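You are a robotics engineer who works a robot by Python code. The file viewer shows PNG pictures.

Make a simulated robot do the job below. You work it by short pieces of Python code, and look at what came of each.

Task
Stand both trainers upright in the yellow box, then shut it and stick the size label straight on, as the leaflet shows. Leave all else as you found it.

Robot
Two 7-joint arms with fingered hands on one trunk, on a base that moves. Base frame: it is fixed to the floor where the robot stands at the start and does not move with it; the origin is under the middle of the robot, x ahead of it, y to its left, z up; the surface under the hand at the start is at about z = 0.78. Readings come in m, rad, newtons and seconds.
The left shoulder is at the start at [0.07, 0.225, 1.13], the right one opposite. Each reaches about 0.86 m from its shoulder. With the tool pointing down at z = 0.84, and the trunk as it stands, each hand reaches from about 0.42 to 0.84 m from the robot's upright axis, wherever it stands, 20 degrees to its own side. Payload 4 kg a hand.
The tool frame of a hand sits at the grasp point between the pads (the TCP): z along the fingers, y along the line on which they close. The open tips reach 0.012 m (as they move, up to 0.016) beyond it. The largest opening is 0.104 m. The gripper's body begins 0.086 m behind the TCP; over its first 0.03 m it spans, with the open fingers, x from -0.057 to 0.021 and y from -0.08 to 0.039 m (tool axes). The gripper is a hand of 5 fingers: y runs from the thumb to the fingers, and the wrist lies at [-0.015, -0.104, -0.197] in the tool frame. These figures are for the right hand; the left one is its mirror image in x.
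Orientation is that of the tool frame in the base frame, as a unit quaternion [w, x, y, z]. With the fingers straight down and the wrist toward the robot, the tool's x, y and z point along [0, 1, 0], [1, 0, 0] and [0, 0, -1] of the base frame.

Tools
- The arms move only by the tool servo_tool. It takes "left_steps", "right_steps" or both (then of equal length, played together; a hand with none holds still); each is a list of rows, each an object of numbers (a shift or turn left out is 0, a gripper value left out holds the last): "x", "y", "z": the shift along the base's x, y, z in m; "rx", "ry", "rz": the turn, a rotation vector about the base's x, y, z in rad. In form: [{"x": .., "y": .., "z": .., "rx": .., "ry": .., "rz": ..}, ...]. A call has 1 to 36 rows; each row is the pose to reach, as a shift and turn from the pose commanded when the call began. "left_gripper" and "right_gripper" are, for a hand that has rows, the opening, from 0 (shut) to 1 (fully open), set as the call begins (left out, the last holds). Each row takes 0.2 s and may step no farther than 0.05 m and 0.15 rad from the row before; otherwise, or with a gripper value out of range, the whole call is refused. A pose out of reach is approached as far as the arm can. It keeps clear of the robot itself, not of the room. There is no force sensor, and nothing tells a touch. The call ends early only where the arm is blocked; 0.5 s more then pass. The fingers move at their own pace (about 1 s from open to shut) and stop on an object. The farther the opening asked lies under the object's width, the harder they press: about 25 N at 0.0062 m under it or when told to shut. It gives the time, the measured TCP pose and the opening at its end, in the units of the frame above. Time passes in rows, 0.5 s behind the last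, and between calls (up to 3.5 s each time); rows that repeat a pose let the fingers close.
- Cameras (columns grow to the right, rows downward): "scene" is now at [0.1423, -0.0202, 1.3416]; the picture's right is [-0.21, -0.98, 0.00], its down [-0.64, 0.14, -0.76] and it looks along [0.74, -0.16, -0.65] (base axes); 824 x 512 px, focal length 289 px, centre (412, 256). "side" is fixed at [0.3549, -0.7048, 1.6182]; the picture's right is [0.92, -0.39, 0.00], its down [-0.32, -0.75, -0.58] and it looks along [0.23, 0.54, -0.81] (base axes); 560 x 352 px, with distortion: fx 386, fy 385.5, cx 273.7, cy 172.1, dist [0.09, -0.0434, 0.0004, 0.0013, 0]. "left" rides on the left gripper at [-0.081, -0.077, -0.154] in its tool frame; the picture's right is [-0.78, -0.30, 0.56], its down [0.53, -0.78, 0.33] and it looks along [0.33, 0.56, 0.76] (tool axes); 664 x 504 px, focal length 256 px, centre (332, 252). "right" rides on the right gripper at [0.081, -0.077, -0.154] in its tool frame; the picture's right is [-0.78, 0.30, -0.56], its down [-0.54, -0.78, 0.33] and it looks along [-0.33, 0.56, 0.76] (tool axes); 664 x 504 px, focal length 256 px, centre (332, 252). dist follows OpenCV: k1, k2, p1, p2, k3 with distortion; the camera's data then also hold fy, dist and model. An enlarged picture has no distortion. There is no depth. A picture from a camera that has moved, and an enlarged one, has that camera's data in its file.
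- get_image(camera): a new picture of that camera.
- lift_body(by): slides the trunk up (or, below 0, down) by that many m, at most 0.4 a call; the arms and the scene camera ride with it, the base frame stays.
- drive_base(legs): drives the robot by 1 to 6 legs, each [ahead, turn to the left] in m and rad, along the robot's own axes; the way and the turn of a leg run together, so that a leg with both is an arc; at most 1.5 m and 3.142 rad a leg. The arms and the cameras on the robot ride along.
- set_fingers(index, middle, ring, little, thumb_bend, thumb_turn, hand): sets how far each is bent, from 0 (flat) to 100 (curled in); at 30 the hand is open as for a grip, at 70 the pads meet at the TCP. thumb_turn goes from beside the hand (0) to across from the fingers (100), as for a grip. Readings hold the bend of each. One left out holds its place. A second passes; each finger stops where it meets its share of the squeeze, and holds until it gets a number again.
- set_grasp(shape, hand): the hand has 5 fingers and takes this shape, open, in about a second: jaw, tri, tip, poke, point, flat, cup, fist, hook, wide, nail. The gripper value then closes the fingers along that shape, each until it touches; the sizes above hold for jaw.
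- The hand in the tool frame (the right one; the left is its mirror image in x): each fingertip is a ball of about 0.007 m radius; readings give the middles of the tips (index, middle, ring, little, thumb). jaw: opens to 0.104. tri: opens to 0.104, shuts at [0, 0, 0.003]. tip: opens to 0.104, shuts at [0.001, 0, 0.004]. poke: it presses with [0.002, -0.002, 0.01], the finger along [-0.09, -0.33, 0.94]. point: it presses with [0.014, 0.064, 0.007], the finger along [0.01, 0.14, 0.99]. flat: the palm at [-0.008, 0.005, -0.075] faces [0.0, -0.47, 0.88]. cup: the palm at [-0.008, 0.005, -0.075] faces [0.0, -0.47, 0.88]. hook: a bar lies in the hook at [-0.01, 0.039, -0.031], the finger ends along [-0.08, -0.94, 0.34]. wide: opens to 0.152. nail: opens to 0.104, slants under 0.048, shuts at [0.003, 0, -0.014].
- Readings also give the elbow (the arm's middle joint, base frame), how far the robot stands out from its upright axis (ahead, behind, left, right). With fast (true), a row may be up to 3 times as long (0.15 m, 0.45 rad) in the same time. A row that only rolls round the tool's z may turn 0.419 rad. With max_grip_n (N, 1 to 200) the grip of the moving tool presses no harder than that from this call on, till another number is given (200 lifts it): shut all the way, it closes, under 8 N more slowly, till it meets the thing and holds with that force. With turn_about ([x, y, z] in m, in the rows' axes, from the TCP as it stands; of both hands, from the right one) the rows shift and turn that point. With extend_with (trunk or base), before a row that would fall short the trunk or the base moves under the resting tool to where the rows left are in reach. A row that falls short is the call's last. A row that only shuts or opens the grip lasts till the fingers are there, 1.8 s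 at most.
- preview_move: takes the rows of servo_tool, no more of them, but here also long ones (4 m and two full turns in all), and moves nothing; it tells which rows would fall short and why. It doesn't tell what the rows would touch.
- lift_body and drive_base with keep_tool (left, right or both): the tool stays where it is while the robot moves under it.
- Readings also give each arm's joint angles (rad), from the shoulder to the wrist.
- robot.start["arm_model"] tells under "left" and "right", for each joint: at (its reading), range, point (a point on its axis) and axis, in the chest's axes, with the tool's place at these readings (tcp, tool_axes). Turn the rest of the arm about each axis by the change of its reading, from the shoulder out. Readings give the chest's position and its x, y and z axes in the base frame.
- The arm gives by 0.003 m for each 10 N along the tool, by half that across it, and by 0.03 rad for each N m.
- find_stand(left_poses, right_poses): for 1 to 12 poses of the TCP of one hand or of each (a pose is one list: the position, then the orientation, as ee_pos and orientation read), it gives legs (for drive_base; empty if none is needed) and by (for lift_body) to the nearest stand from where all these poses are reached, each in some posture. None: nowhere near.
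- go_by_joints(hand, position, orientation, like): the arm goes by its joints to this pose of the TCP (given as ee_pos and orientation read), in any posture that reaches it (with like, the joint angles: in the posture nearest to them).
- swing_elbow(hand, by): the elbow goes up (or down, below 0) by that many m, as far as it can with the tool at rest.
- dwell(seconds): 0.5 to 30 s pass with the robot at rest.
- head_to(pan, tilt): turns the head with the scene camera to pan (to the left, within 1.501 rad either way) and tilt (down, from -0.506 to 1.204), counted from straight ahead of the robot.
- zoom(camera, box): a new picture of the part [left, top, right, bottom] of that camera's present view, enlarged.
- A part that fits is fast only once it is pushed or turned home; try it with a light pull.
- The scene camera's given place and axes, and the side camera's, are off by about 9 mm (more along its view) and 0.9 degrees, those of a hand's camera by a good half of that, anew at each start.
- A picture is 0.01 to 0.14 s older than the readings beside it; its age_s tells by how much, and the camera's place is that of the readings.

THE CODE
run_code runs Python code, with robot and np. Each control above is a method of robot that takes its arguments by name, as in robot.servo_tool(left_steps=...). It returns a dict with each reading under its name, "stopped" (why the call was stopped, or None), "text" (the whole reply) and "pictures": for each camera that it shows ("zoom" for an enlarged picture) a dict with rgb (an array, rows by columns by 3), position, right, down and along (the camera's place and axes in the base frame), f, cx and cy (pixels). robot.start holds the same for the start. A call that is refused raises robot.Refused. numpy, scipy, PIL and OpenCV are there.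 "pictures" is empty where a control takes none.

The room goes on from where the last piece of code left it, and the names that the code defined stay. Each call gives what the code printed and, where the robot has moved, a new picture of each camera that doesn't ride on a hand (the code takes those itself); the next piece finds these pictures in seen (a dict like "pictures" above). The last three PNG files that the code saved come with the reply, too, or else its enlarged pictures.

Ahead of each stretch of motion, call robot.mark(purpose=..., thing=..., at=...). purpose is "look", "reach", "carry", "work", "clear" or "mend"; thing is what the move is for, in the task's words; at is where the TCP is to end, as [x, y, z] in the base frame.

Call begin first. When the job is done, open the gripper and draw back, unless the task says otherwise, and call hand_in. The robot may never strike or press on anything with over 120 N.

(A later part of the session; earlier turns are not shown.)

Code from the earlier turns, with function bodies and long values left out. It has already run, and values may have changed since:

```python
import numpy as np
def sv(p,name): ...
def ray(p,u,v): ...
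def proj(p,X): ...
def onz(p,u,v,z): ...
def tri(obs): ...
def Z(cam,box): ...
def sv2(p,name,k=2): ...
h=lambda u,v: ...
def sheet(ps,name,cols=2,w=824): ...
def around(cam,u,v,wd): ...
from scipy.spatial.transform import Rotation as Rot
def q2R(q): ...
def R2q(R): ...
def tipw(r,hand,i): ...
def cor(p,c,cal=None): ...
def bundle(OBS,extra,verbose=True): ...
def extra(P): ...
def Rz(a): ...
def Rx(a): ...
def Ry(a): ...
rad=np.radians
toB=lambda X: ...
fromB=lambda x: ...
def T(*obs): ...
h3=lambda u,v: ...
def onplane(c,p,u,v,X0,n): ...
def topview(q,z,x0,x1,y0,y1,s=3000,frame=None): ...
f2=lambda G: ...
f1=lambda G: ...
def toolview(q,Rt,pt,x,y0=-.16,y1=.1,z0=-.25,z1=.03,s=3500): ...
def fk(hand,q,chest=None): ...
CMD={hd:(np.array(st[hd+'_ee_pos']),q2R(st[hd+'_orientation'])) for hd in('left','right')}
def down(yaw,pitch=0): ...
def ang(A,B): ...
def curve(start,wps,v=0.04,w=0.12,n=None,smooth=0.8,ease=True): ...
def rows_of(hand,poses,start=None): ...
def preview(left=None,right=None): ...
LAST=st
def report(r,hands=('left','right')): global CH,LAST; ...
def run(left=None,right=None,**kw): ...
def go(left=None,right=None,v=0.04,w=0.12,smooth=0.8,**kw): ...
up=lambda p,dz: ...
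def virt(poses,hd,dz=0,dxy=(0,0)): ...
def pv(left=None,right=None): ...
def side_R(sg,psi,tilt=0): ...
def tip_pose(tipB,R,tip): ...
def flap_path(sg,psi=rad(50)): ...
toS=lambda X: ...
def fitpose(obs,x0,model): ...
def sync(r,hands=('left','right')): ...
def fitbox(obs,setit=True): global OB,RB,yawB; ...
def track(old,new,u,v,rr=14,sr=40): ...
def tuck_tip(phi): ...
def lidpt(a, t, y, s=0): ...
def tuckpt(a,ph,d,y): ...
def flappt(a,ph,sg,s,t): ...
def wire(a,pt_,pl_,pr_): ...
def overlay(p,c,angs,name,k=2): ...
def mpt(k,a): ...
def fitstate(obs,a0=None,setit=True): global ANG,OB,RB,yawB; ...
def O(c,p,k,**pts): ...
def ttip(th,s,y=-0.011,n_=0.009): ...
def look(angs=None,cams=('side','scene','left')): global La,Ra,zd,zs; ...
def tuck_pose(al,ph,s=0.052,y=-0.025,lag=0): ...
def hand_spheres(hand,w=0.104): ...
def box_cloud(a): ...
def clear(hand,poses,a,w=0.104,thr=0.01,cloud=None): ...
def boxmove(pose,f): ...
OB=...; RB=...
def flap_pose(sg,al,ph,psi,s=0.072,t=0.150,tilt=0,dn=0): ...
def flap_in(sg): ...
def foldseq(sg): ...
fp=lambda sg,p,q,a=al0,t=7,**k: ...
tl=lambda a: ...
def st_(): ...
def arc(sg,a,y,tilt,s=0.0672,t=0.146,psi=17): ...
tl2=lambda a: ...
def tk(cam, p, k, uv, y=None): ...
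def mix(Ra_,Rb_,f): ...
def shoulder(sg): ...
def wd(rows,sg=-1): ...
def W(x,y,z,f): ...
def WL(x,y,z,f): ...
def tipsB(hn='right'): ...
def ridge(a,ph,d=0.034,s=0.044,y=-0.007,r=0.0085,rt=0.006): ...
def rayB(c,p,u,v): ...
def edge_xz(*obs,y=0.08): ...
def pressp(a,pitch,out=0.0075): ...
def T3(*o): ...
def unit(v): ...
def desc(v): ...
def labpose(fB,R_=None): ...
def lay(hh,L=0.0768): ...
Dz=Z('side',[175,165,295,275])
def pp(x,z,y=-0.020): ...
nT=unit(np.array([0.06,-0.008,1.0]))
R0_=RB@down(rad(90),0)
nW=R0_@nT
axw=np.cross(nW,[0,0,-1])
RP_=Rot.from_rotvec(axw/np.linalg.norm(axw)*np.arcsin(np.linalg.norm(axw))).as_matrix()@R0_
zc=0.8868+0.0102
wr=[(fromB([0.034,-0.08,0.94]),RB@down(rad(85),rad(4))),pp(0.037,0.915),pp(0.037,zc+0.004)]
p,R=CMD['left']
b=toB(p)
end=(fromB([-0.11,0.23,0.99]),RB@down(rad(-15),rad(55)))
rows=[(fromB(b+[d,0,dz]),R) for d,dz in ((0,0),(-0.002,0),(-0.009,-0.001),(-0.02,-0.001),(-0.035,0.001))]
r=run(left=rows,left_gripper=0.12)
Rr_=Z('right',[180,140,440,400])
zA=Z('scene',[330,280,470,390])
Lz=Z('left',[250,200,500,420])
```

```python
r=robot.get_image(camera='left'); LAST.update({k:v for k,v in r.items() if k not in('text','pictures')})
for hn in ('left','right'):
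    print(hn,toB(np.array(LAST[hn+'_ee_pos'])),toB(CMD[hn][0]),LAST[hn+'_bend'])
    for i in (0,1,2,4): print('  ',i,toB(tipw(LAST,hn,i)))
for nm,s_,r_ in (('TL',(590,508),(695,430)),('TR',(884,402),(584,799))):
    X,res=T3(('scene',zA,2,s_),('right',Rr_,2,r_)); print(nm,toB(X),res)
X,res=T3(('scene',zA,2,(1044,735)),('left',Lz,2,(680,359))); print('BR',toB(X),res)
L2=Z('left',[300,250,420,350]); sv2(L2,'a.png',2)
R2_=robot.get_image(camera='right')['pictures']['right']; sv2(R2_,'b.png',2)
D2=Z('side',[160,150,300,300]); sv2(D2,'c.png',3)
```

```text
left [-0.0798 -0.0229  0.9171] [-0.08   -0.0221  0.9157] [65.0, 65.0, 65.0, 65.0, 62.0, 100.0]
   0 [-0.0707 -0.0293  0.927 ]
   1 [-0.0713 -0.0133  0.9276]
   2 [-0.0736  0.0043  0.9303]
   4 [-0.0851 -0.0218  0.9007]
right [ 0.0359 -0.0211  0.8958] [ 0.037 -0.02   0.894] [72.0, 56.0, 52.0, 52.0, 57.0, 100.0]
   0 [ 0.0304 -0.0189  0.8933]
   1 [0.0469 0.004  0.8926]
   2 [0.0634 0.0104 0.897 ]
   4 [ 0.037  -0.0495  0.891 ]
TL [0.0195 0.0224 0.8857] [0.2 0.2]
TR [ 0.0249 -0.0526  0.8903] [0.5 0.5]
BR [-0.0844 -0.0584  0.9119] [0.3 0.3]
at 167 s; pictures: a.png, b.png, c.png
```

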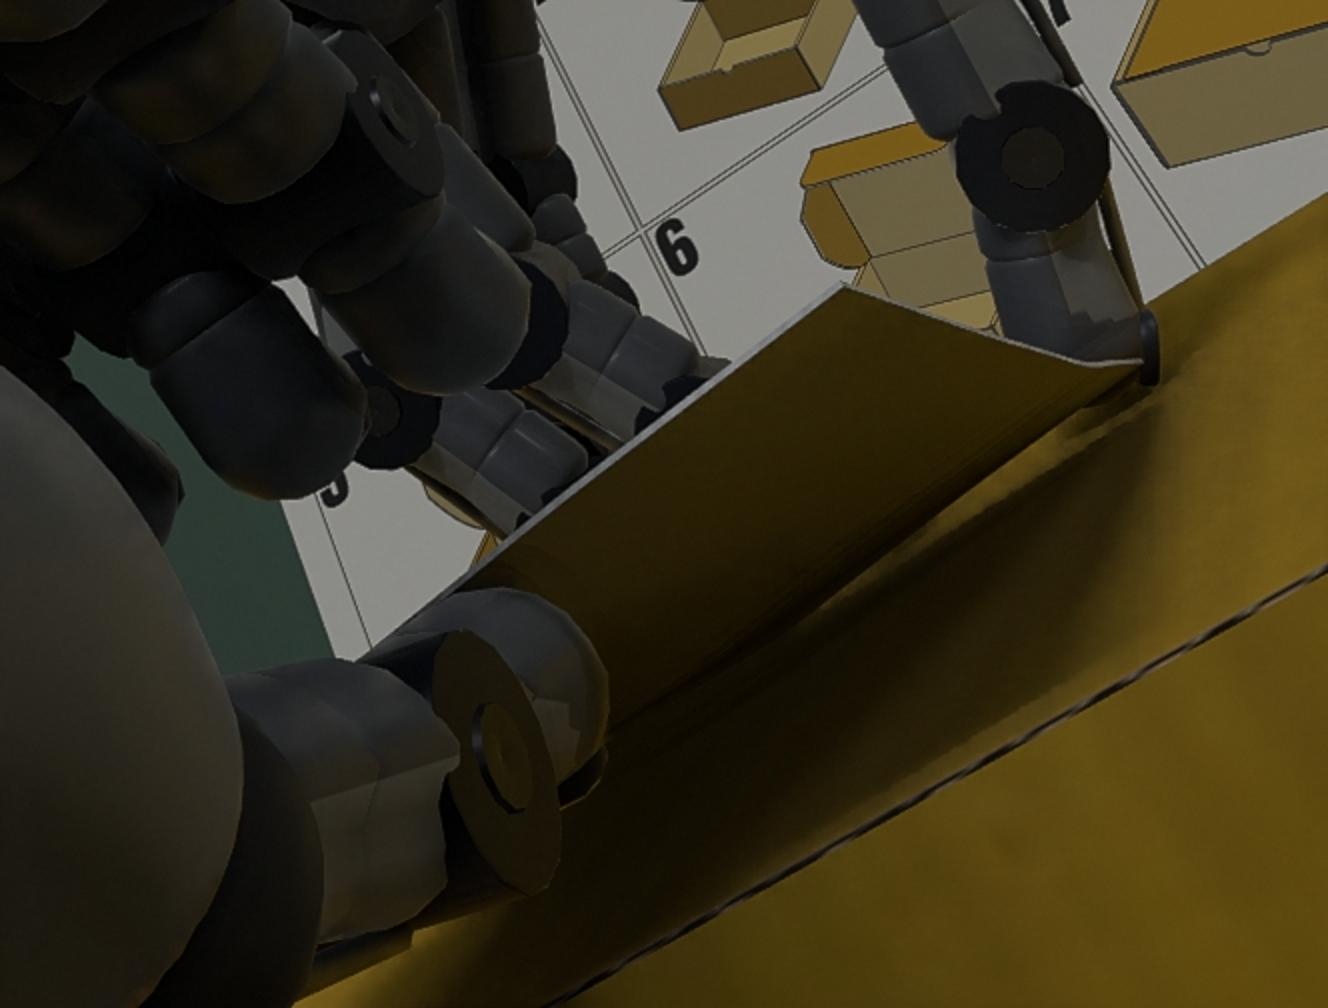

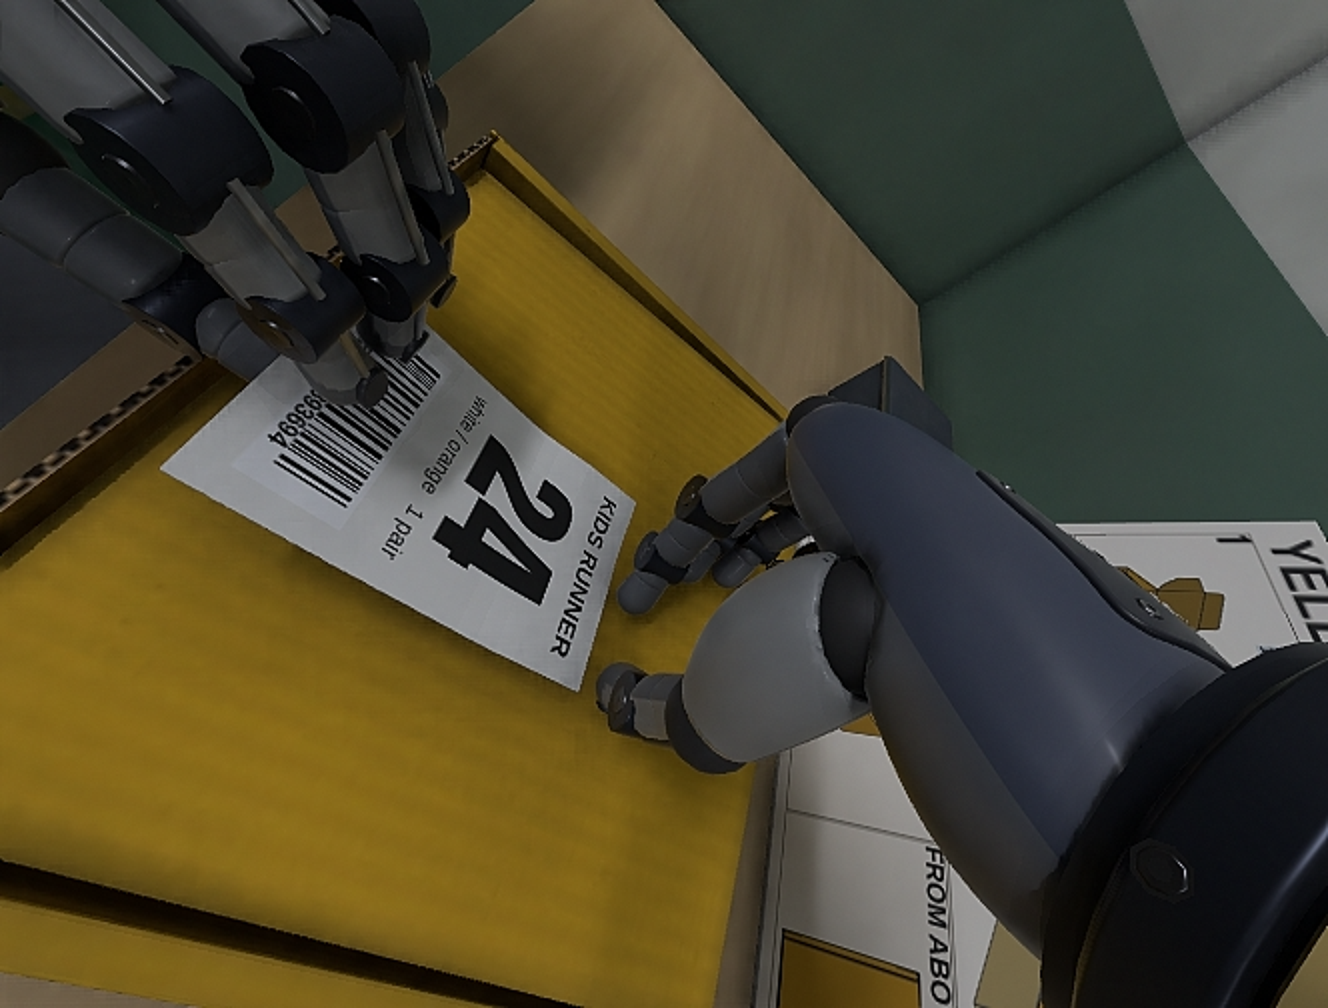

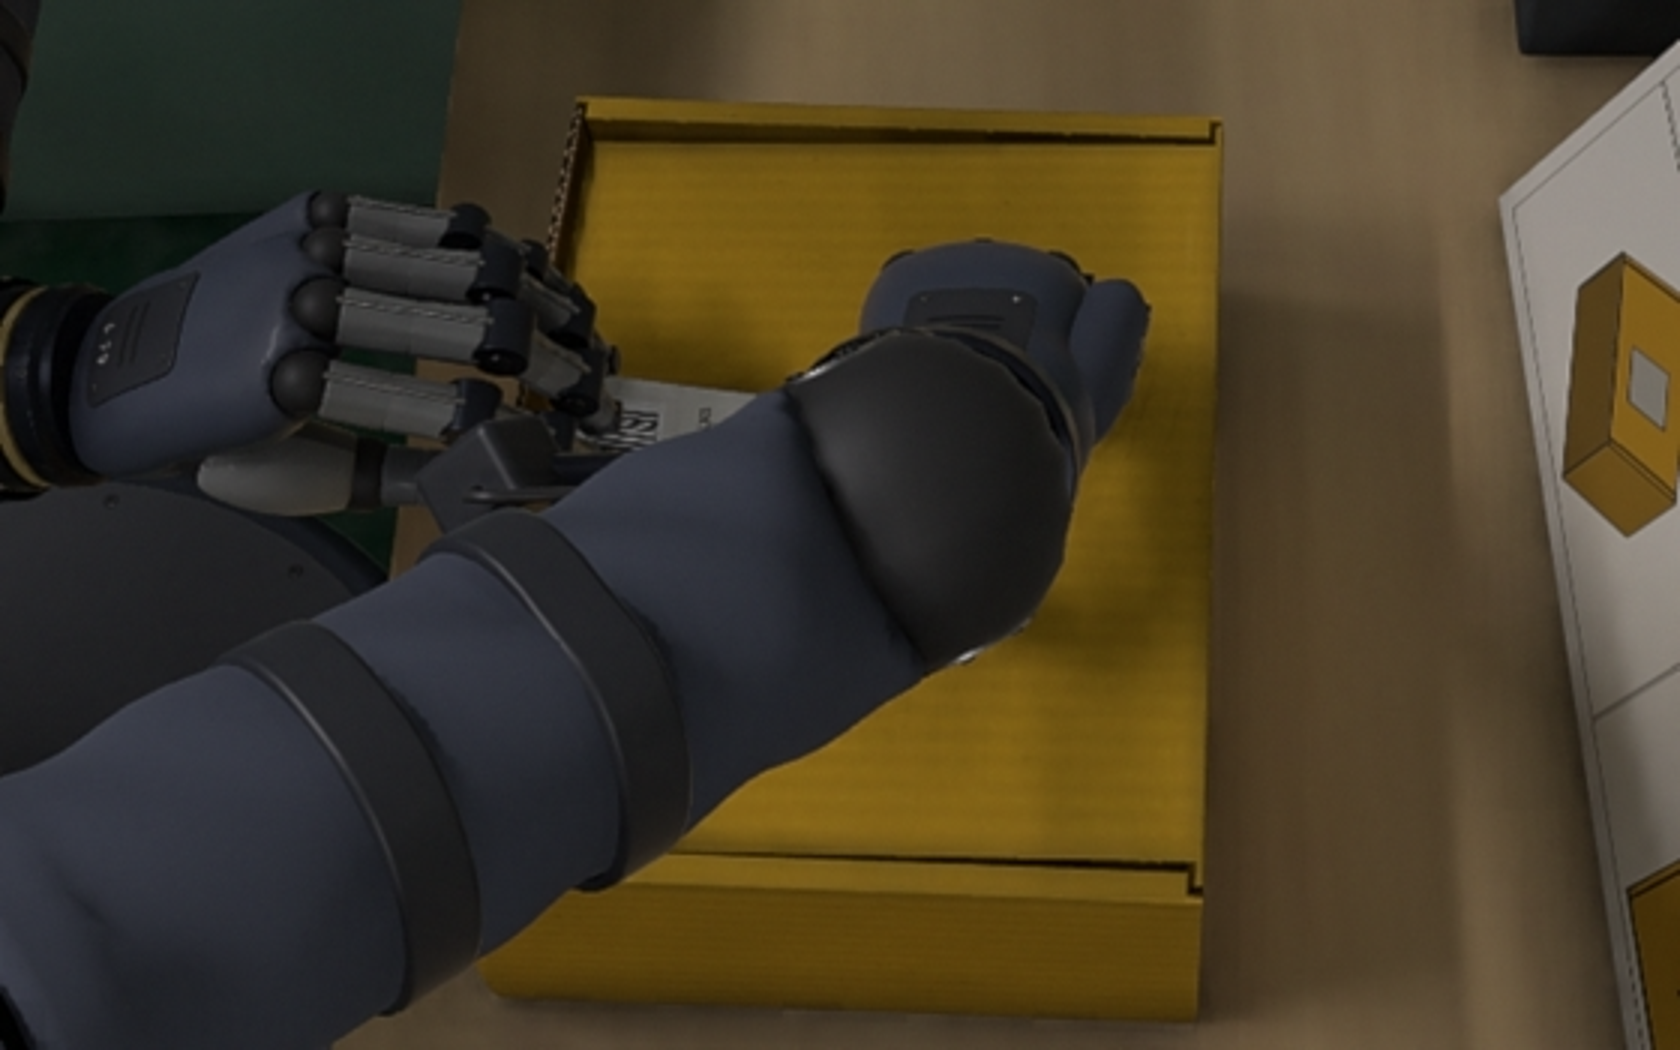

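```python
for nm,d_,r_ in (('lid FL',(596,142),(483,172)),('box FL',(577,97),(495,131))):
    X,res=T3(('side',D2,3,d_),('right',R2_,2,r_)); print(nm,toB(X),res)
q=cor(zA,'scene')
for nm,s_ in (('FR',(1412,797)),('BL',(95,340)),('BR',(1086,100))):
    print(nm,toB(onz(q,*h(*s_),0.887)))
q=cor(D2,'side')
for nm,s_ in (('FL',(577,97)),('BL',(1223,120)),('BR',(1203,899))):
    print(nm,toB(onz(q,*h3(*s_),0.887)))
D3=Z('side',[188,158,228,183]); sv2(D3,'a.png',2)
R3=Z('right',[200,50,320,150]); sv2(R3,'b.png',2)
```

```text
lid FL [-0.1031  0.1241  0.8745] [0.5 0.5]
box FL [-0.1081  0.1329  0.8877] [0.2 0.2]
FR [-0.1083 -0.1349  0.887 ]
BL [0.1063 0.1344 0.887 ]
BR [ 0.1075 -0.1339  0.887 ]
FL [-0.1085  0.1334  0.887 ]
BL [0.1076 0.1335 0.887 ]
BR [ 0.1089 -0.133   0.887 ]
at 167 s; pictures: a.png, b.png
```

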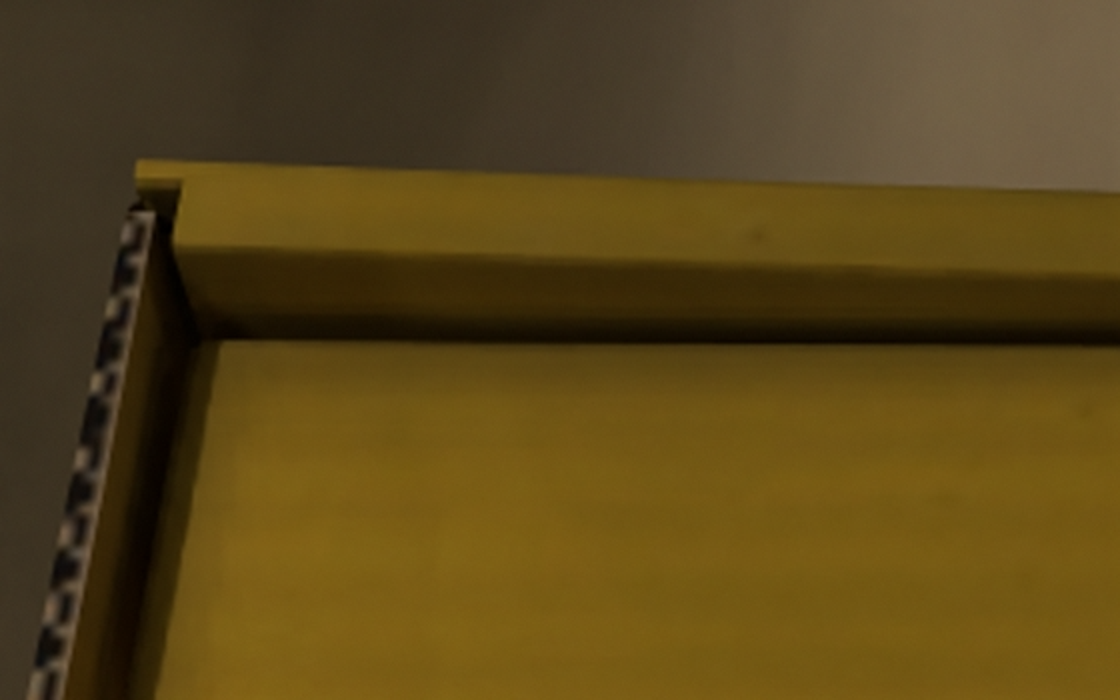

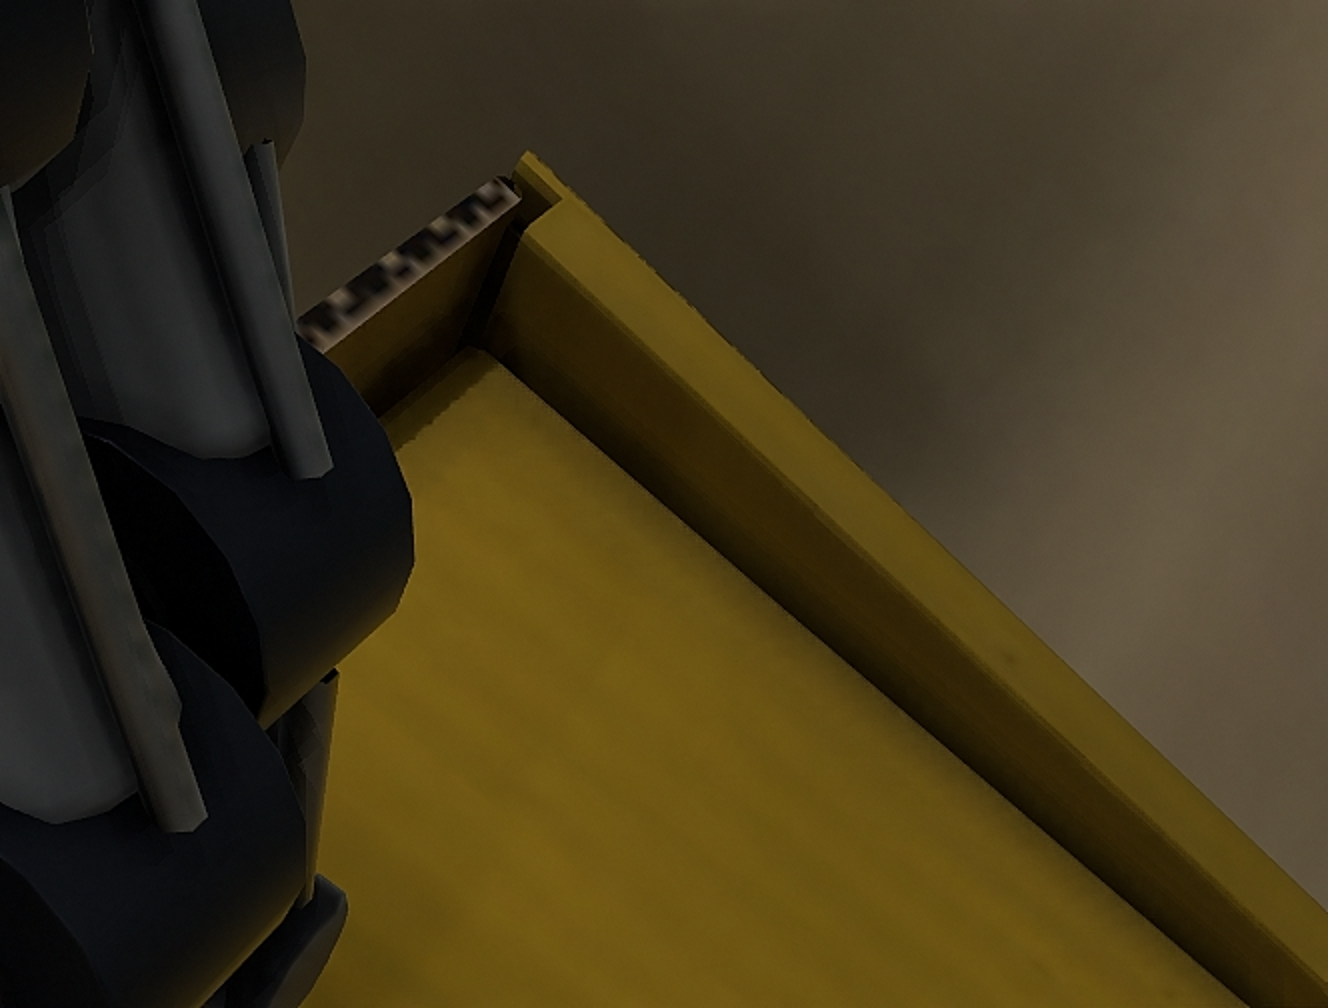

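```python
OB=OB+RB@np.array([-0.0005,0,0])
def lidangle(p,k,a,b,y=0.123):
    q=cor(p,'side'); out=[]
    for uv in (a,b):
        o,d=rayB('side',p,*((np.array(uv)+0.5)/k-0.5)); t=(y-o[1])/d[1]; out.append(o+t*d)
    return out,np.degrees(np.arctan2(out[1][2]-out[0][2],out[1][0]-out[0][0]))
print(lidangle(D2,3,(596,142),(1210,144)))
pR,RRc=CMD['right']; p,R=CMD['left']
far=fromB([0.0227,-0.0151,0.888]); farT=R.T@(far-p)
R2=RB@Rx(rad(3.5))@Rz(rad(-3.7))@RB.T@R
hov=labpose([0.0565,-0.0201,0.888+0.016]); print(toB(hov[0]))
robot.mark(purpose='mend',thing='size label',at=[float(v) for v in hov[0]])
wl=[(p+[0,0,0.012],R),hov]
wr=[(pR+[0,0,0.02],RRc),(fromB([0.037,-0.035,0.94]),RRc)]
rl=curve(CMD['left'],wl,n=7); rr=curve(CMD['right'],wr,n=4); rr=rr+[rr[-1]]*3
r=run(left=rl,right=rr)
Rr_=Z('right',[140,160,400,420]); sv2(Rr_,'b.png',2); zA=Z('scene',[330,280,470,390]); sv2(zA,'c.png',2)
Lz=Z('left',[250,200,500,420]); sv2(Lz,'a.png',2)
```

```text
([array([-0.1017,  0.123 ,  0.8761]), array([0.104 , 0.123 , 0.8877])], np.float64(3.217197215478923))
[-0.046  -0.0222  0.9316]
t 168.5 stopped None chest [-0.0006, 0.0005, 1.2306]
left [ 0.3873 -0.2894  0.9311] box [-0.0468 -0.0235  0.9311] err mm [-1.3 -0.9 -0.5] ang 0.004 w 0.015 q [0.293, 0.143, -1.293, 1.721, -1.415, -1.292, 1.45] elb [0.2715, 0.1363, 0.9191]
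right [ 0.4569 -0.3361  0.9404] box [ 0.0361 -0.036   0.9404] err mm [-1.2 -0.5  0.4] ang 0.004 w 0.0139 q [1.539, 0.553, -1.817, 1.395, 2.15, -0.871, -1.096] elb [0.125, -0.5103, 1.2177]
at 169 s; pictures: scene, side, b.png, c.png, a.png
```

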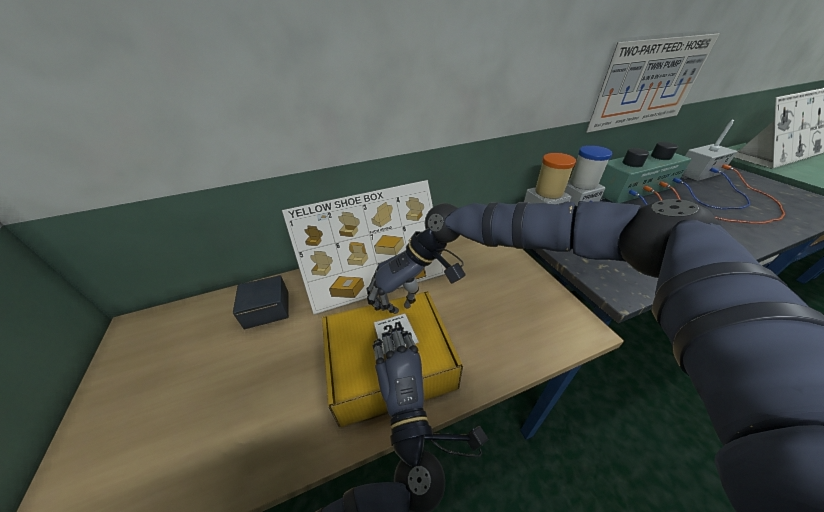

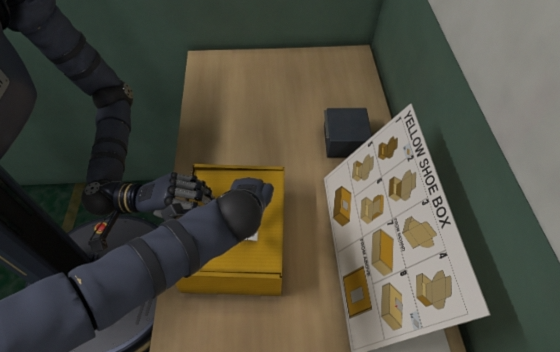

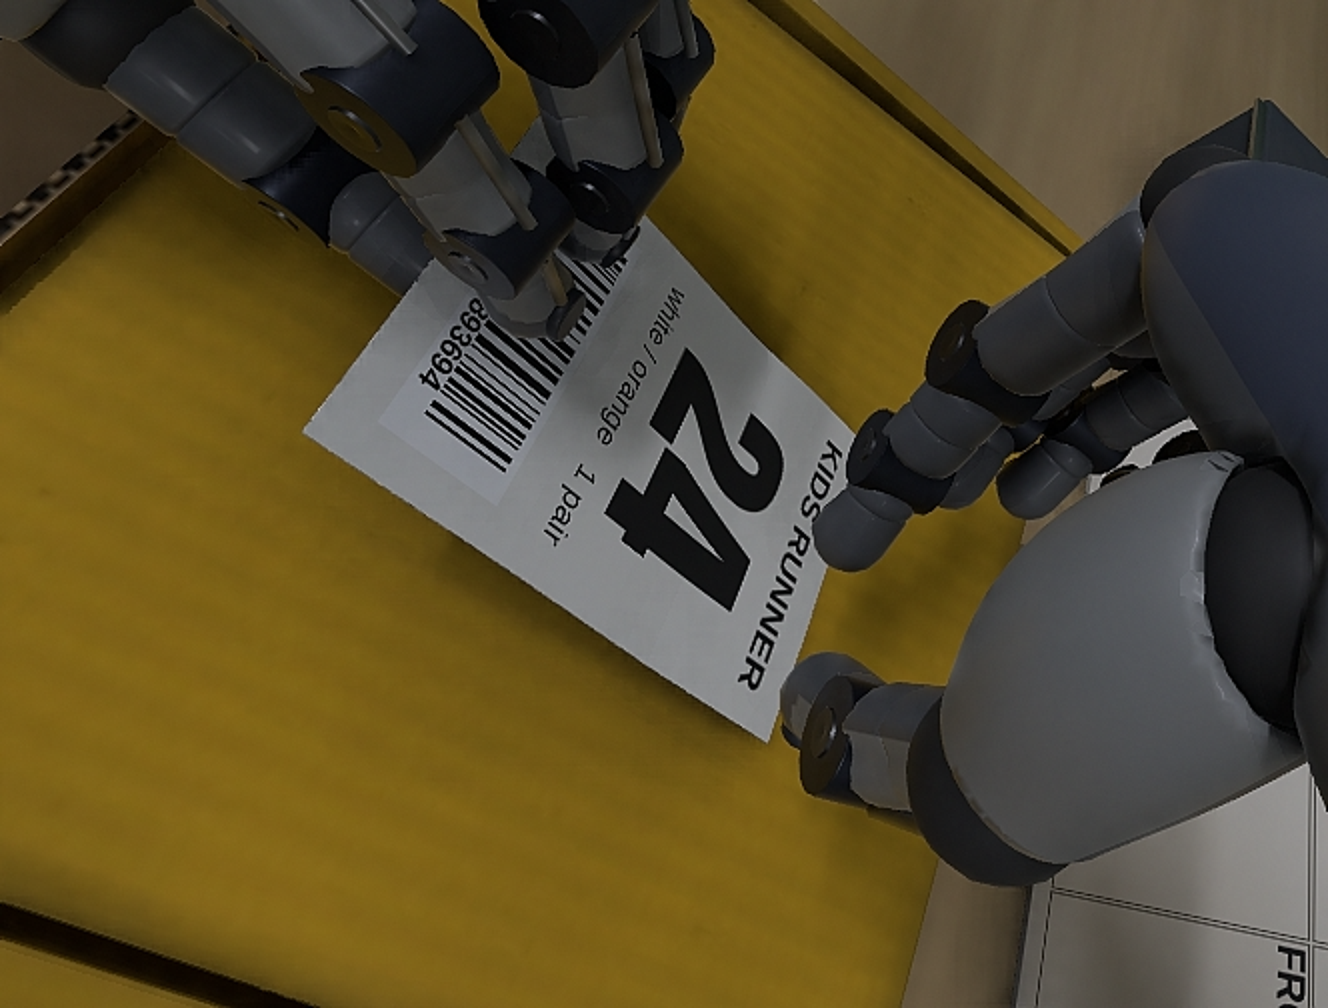

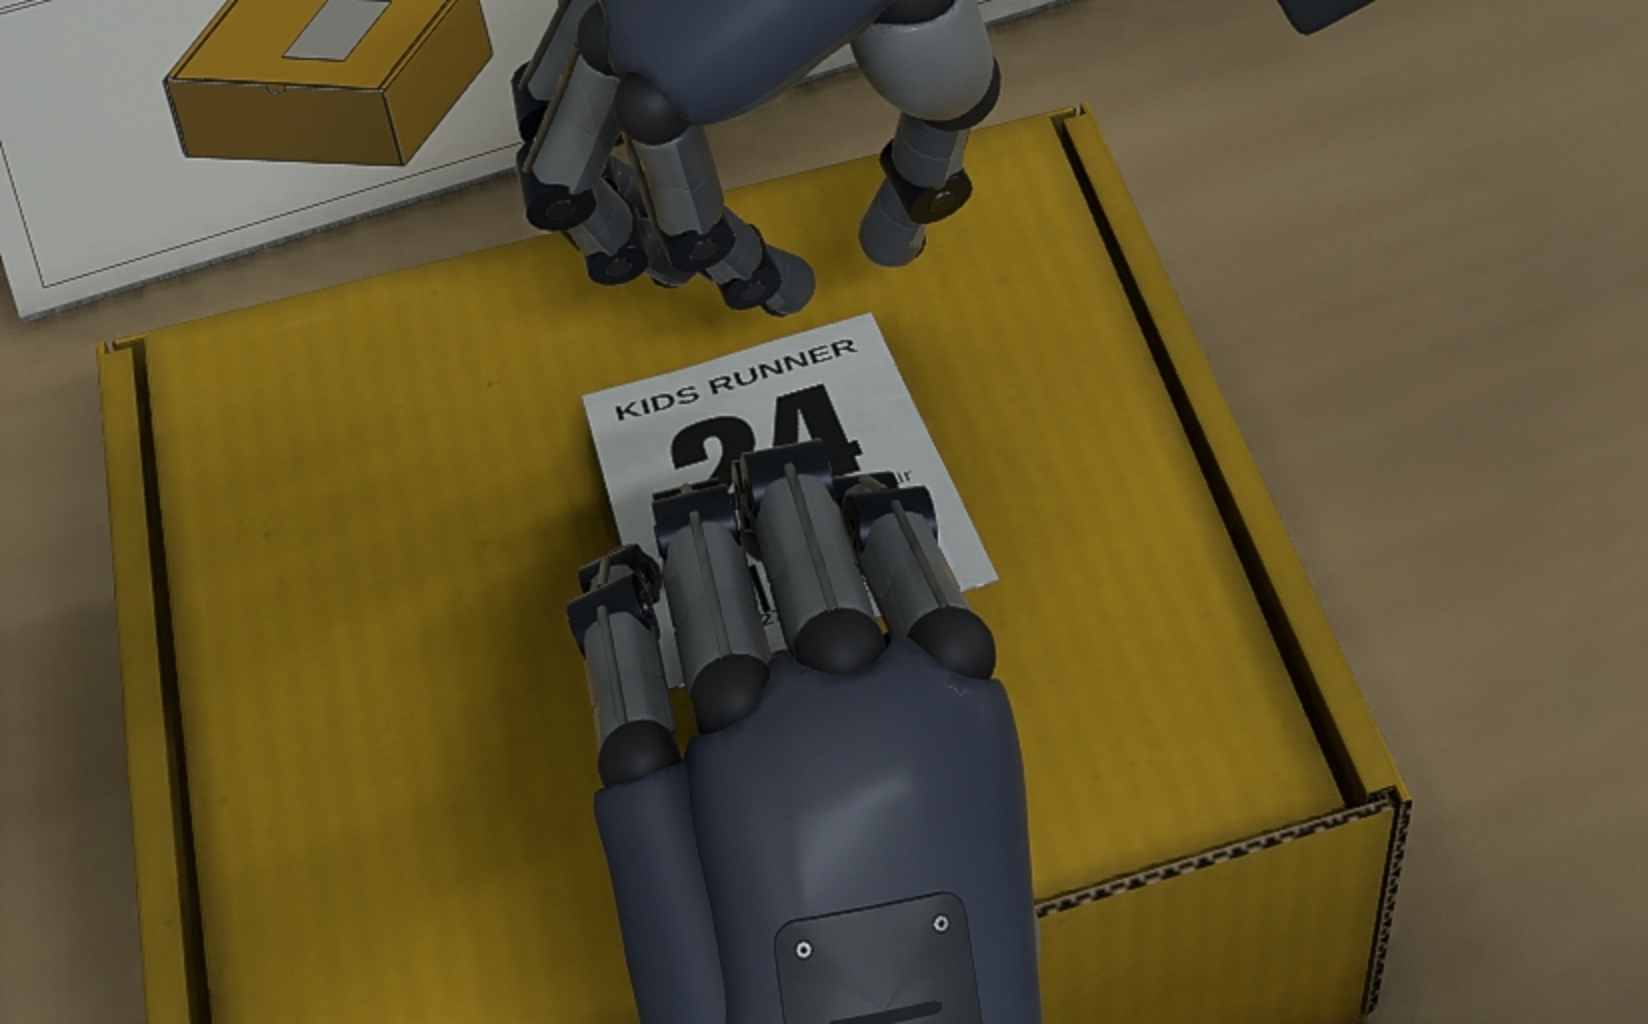

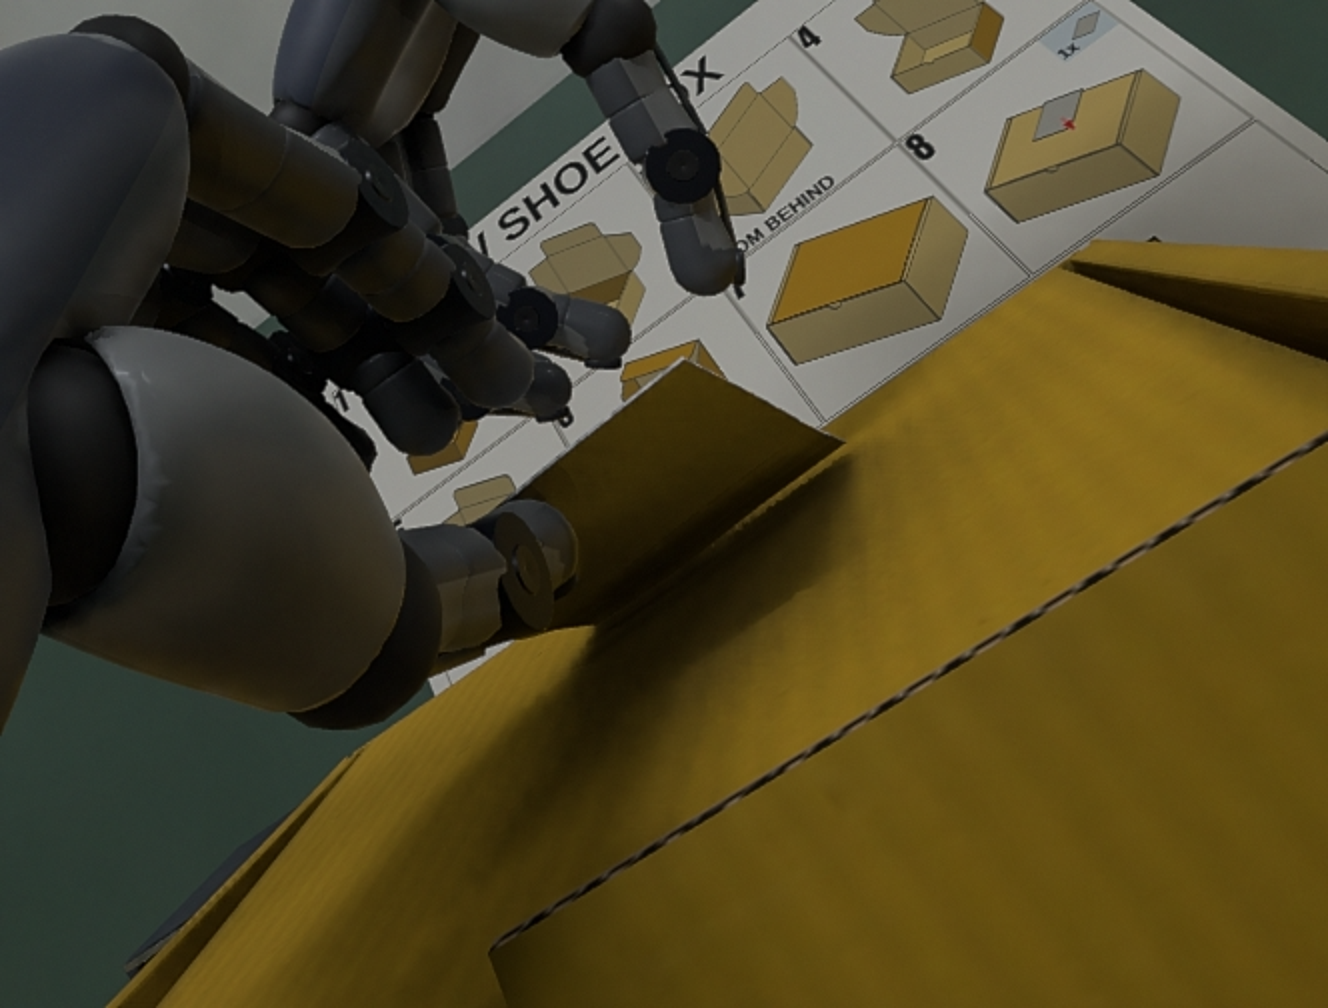

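```python
H3={}
for nm,o in (('BR',[('left',Lz,2,(684,359)),('scene',zA,2,(998,578)),('right',Rr_,2,(303,430))]),
             ('TR',[('left',Lz,2,(846,441)),('scene',zA,2,(872,313)),('right',Rr_,2,(769,743))]),
             ('TL',[('left',Lz,2,(592,626)),('scene',zA,2,(582,395))])):
    X,res=T3(*o); H3[nm]=X; print(nm,toB(X),res)
print('far edge',desc(H3['TL']-H3['TR'])); print('right',desc(H3['TR']-H3['BR']))
q=cor(zA,'scene')
for nm,s_ in (('FR',(1412,801)),('BL',(97,343)),('BR',(1087,102))):
    print(nm,toB(onz(q,*h(*s_),0.887)))
for i in (0,1,4): print('  ',i,toB(tipw(LAST,'left',i)))
D3=Z('side',[180,150,300,225]); sv2(D3,'a.png',3)
```

```text
BR [-0.0514 -0.058   0.9238] [0.8 1.1 0.6]
TR [ 0.0574 -0.0574  0.8858] [0.4 0.8 0.5]
TL [0.0554 0.0191 0.8839] [1.2 1.2]
far edge len 0.0765 yaw 91.5 elev -1.5
right len 0.1153 yaw 0.3 elev -19.2
FR [-0.1073 -0.1349  0.887 ]
BL [0.1075 0.1343 0.887 ]
BR [ 0.1091 -0.1342  0.887 ]
   0 [-0.0381 -0.031   0.9406]
   1 [-0.0376 -0.015   0.9421]
   4 [-0.0524 -0.0212  0.9134]
at 169 s; pictures: a.png
```

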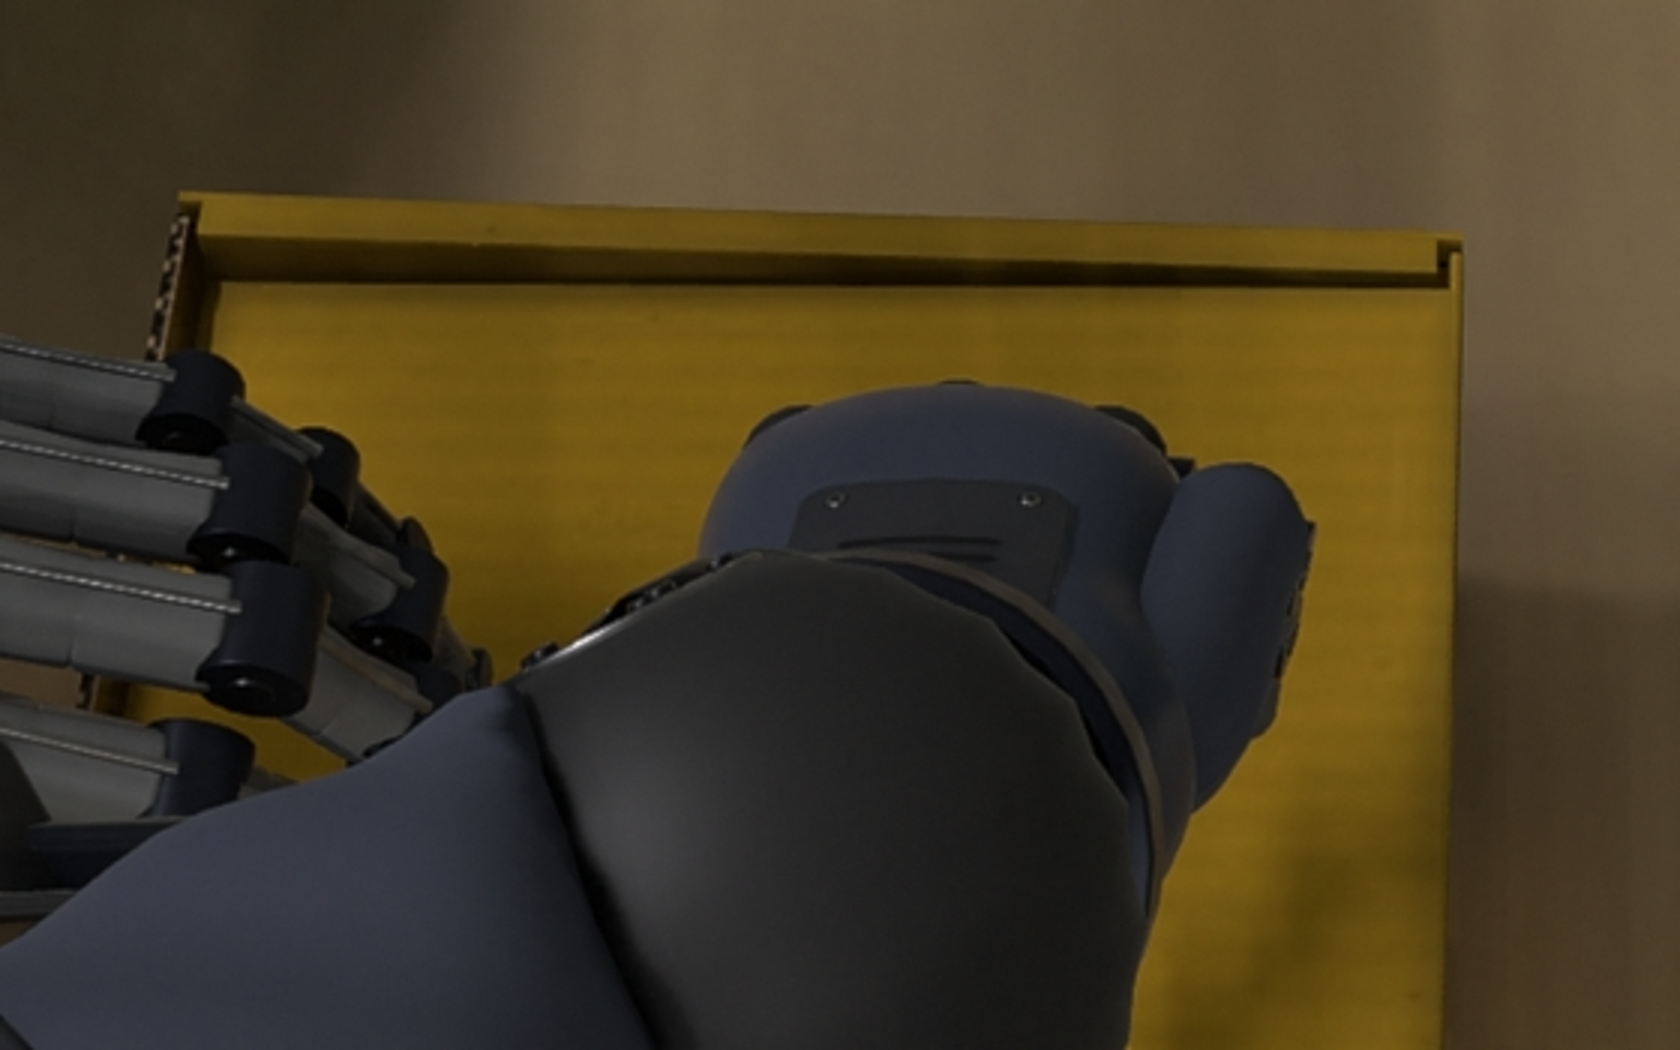

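```python
p,R=CMD['left']
th=np.array(LAST['left_fingertips'][4]); thm=toB(tipw(LAST,'left',4)); thc=toB(p+R@th); print(thm,thc)
def lpose(x,z,dp,f):
    R_=RB@Rz(rad(-0.7*f))@Ry(rad(dp))@RB.T@R
    return (fromB([x+thc[0]-thm[0],thc[1]+0.0003*f,z+thc[2]-thm[2]])-R_@th,R_)
wl=[lpose(-0.0548,0.906,3,0.3),lpose(-0.057,0.897,8,0.7),lpose(-0.0572,0.888,12,1)]
print(RB.T@wl[-1][1])
robot.mark(purpose='mend',thing='size label',at=[float(v) for v in wl[-1][0]])
r=go(left=wl,v=0.006,w=0.04)
for i in (0,1,4): print('  ',i,toB(tipw(LAST,'left',i)))
Rr_=Z('right',[140,160,400,420]); sv2(Rr_,'b.png',2); zA=Z('scene',[330,280,470,390]); sv2(zA,'c.png',2)
Lz=Z('left',[250,200,500,420]); sv2(Lz,'a.png',2)
```

```text
[-0.0524 -0.0212  0.9134] [-0.0516 -0.0198  0.9139]
[[ 0.0974  0.6112  0.7855]
 [ 0.9932 -0.1102 -0.0374]
 [ 0.0637  0.7838 -0.6178]]
t 170.5 stopped None chest [-0.0007, 0.0004, 1.2306]
left [ 0.3873 -0.2867  0.9035] box [-0.0479 -0.0211  0.9035] err mm [-0.3  1.1 -1.1] ang 0.002 w 0.0158 q [0.257, 0.138, -1.229, 1.78, -1.203, -1.25, 1.333] elb [0.2619, 0.1389, 0.9143]
   0 [-0.0376 -0.0287  0.9109]
   1 [-0.0366 -0.0128  0.9124]
   4 [-0.0567 -0.0195  0.8874]
at 170 s; pictures: scene, side, b.png, c.png, a.png
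```

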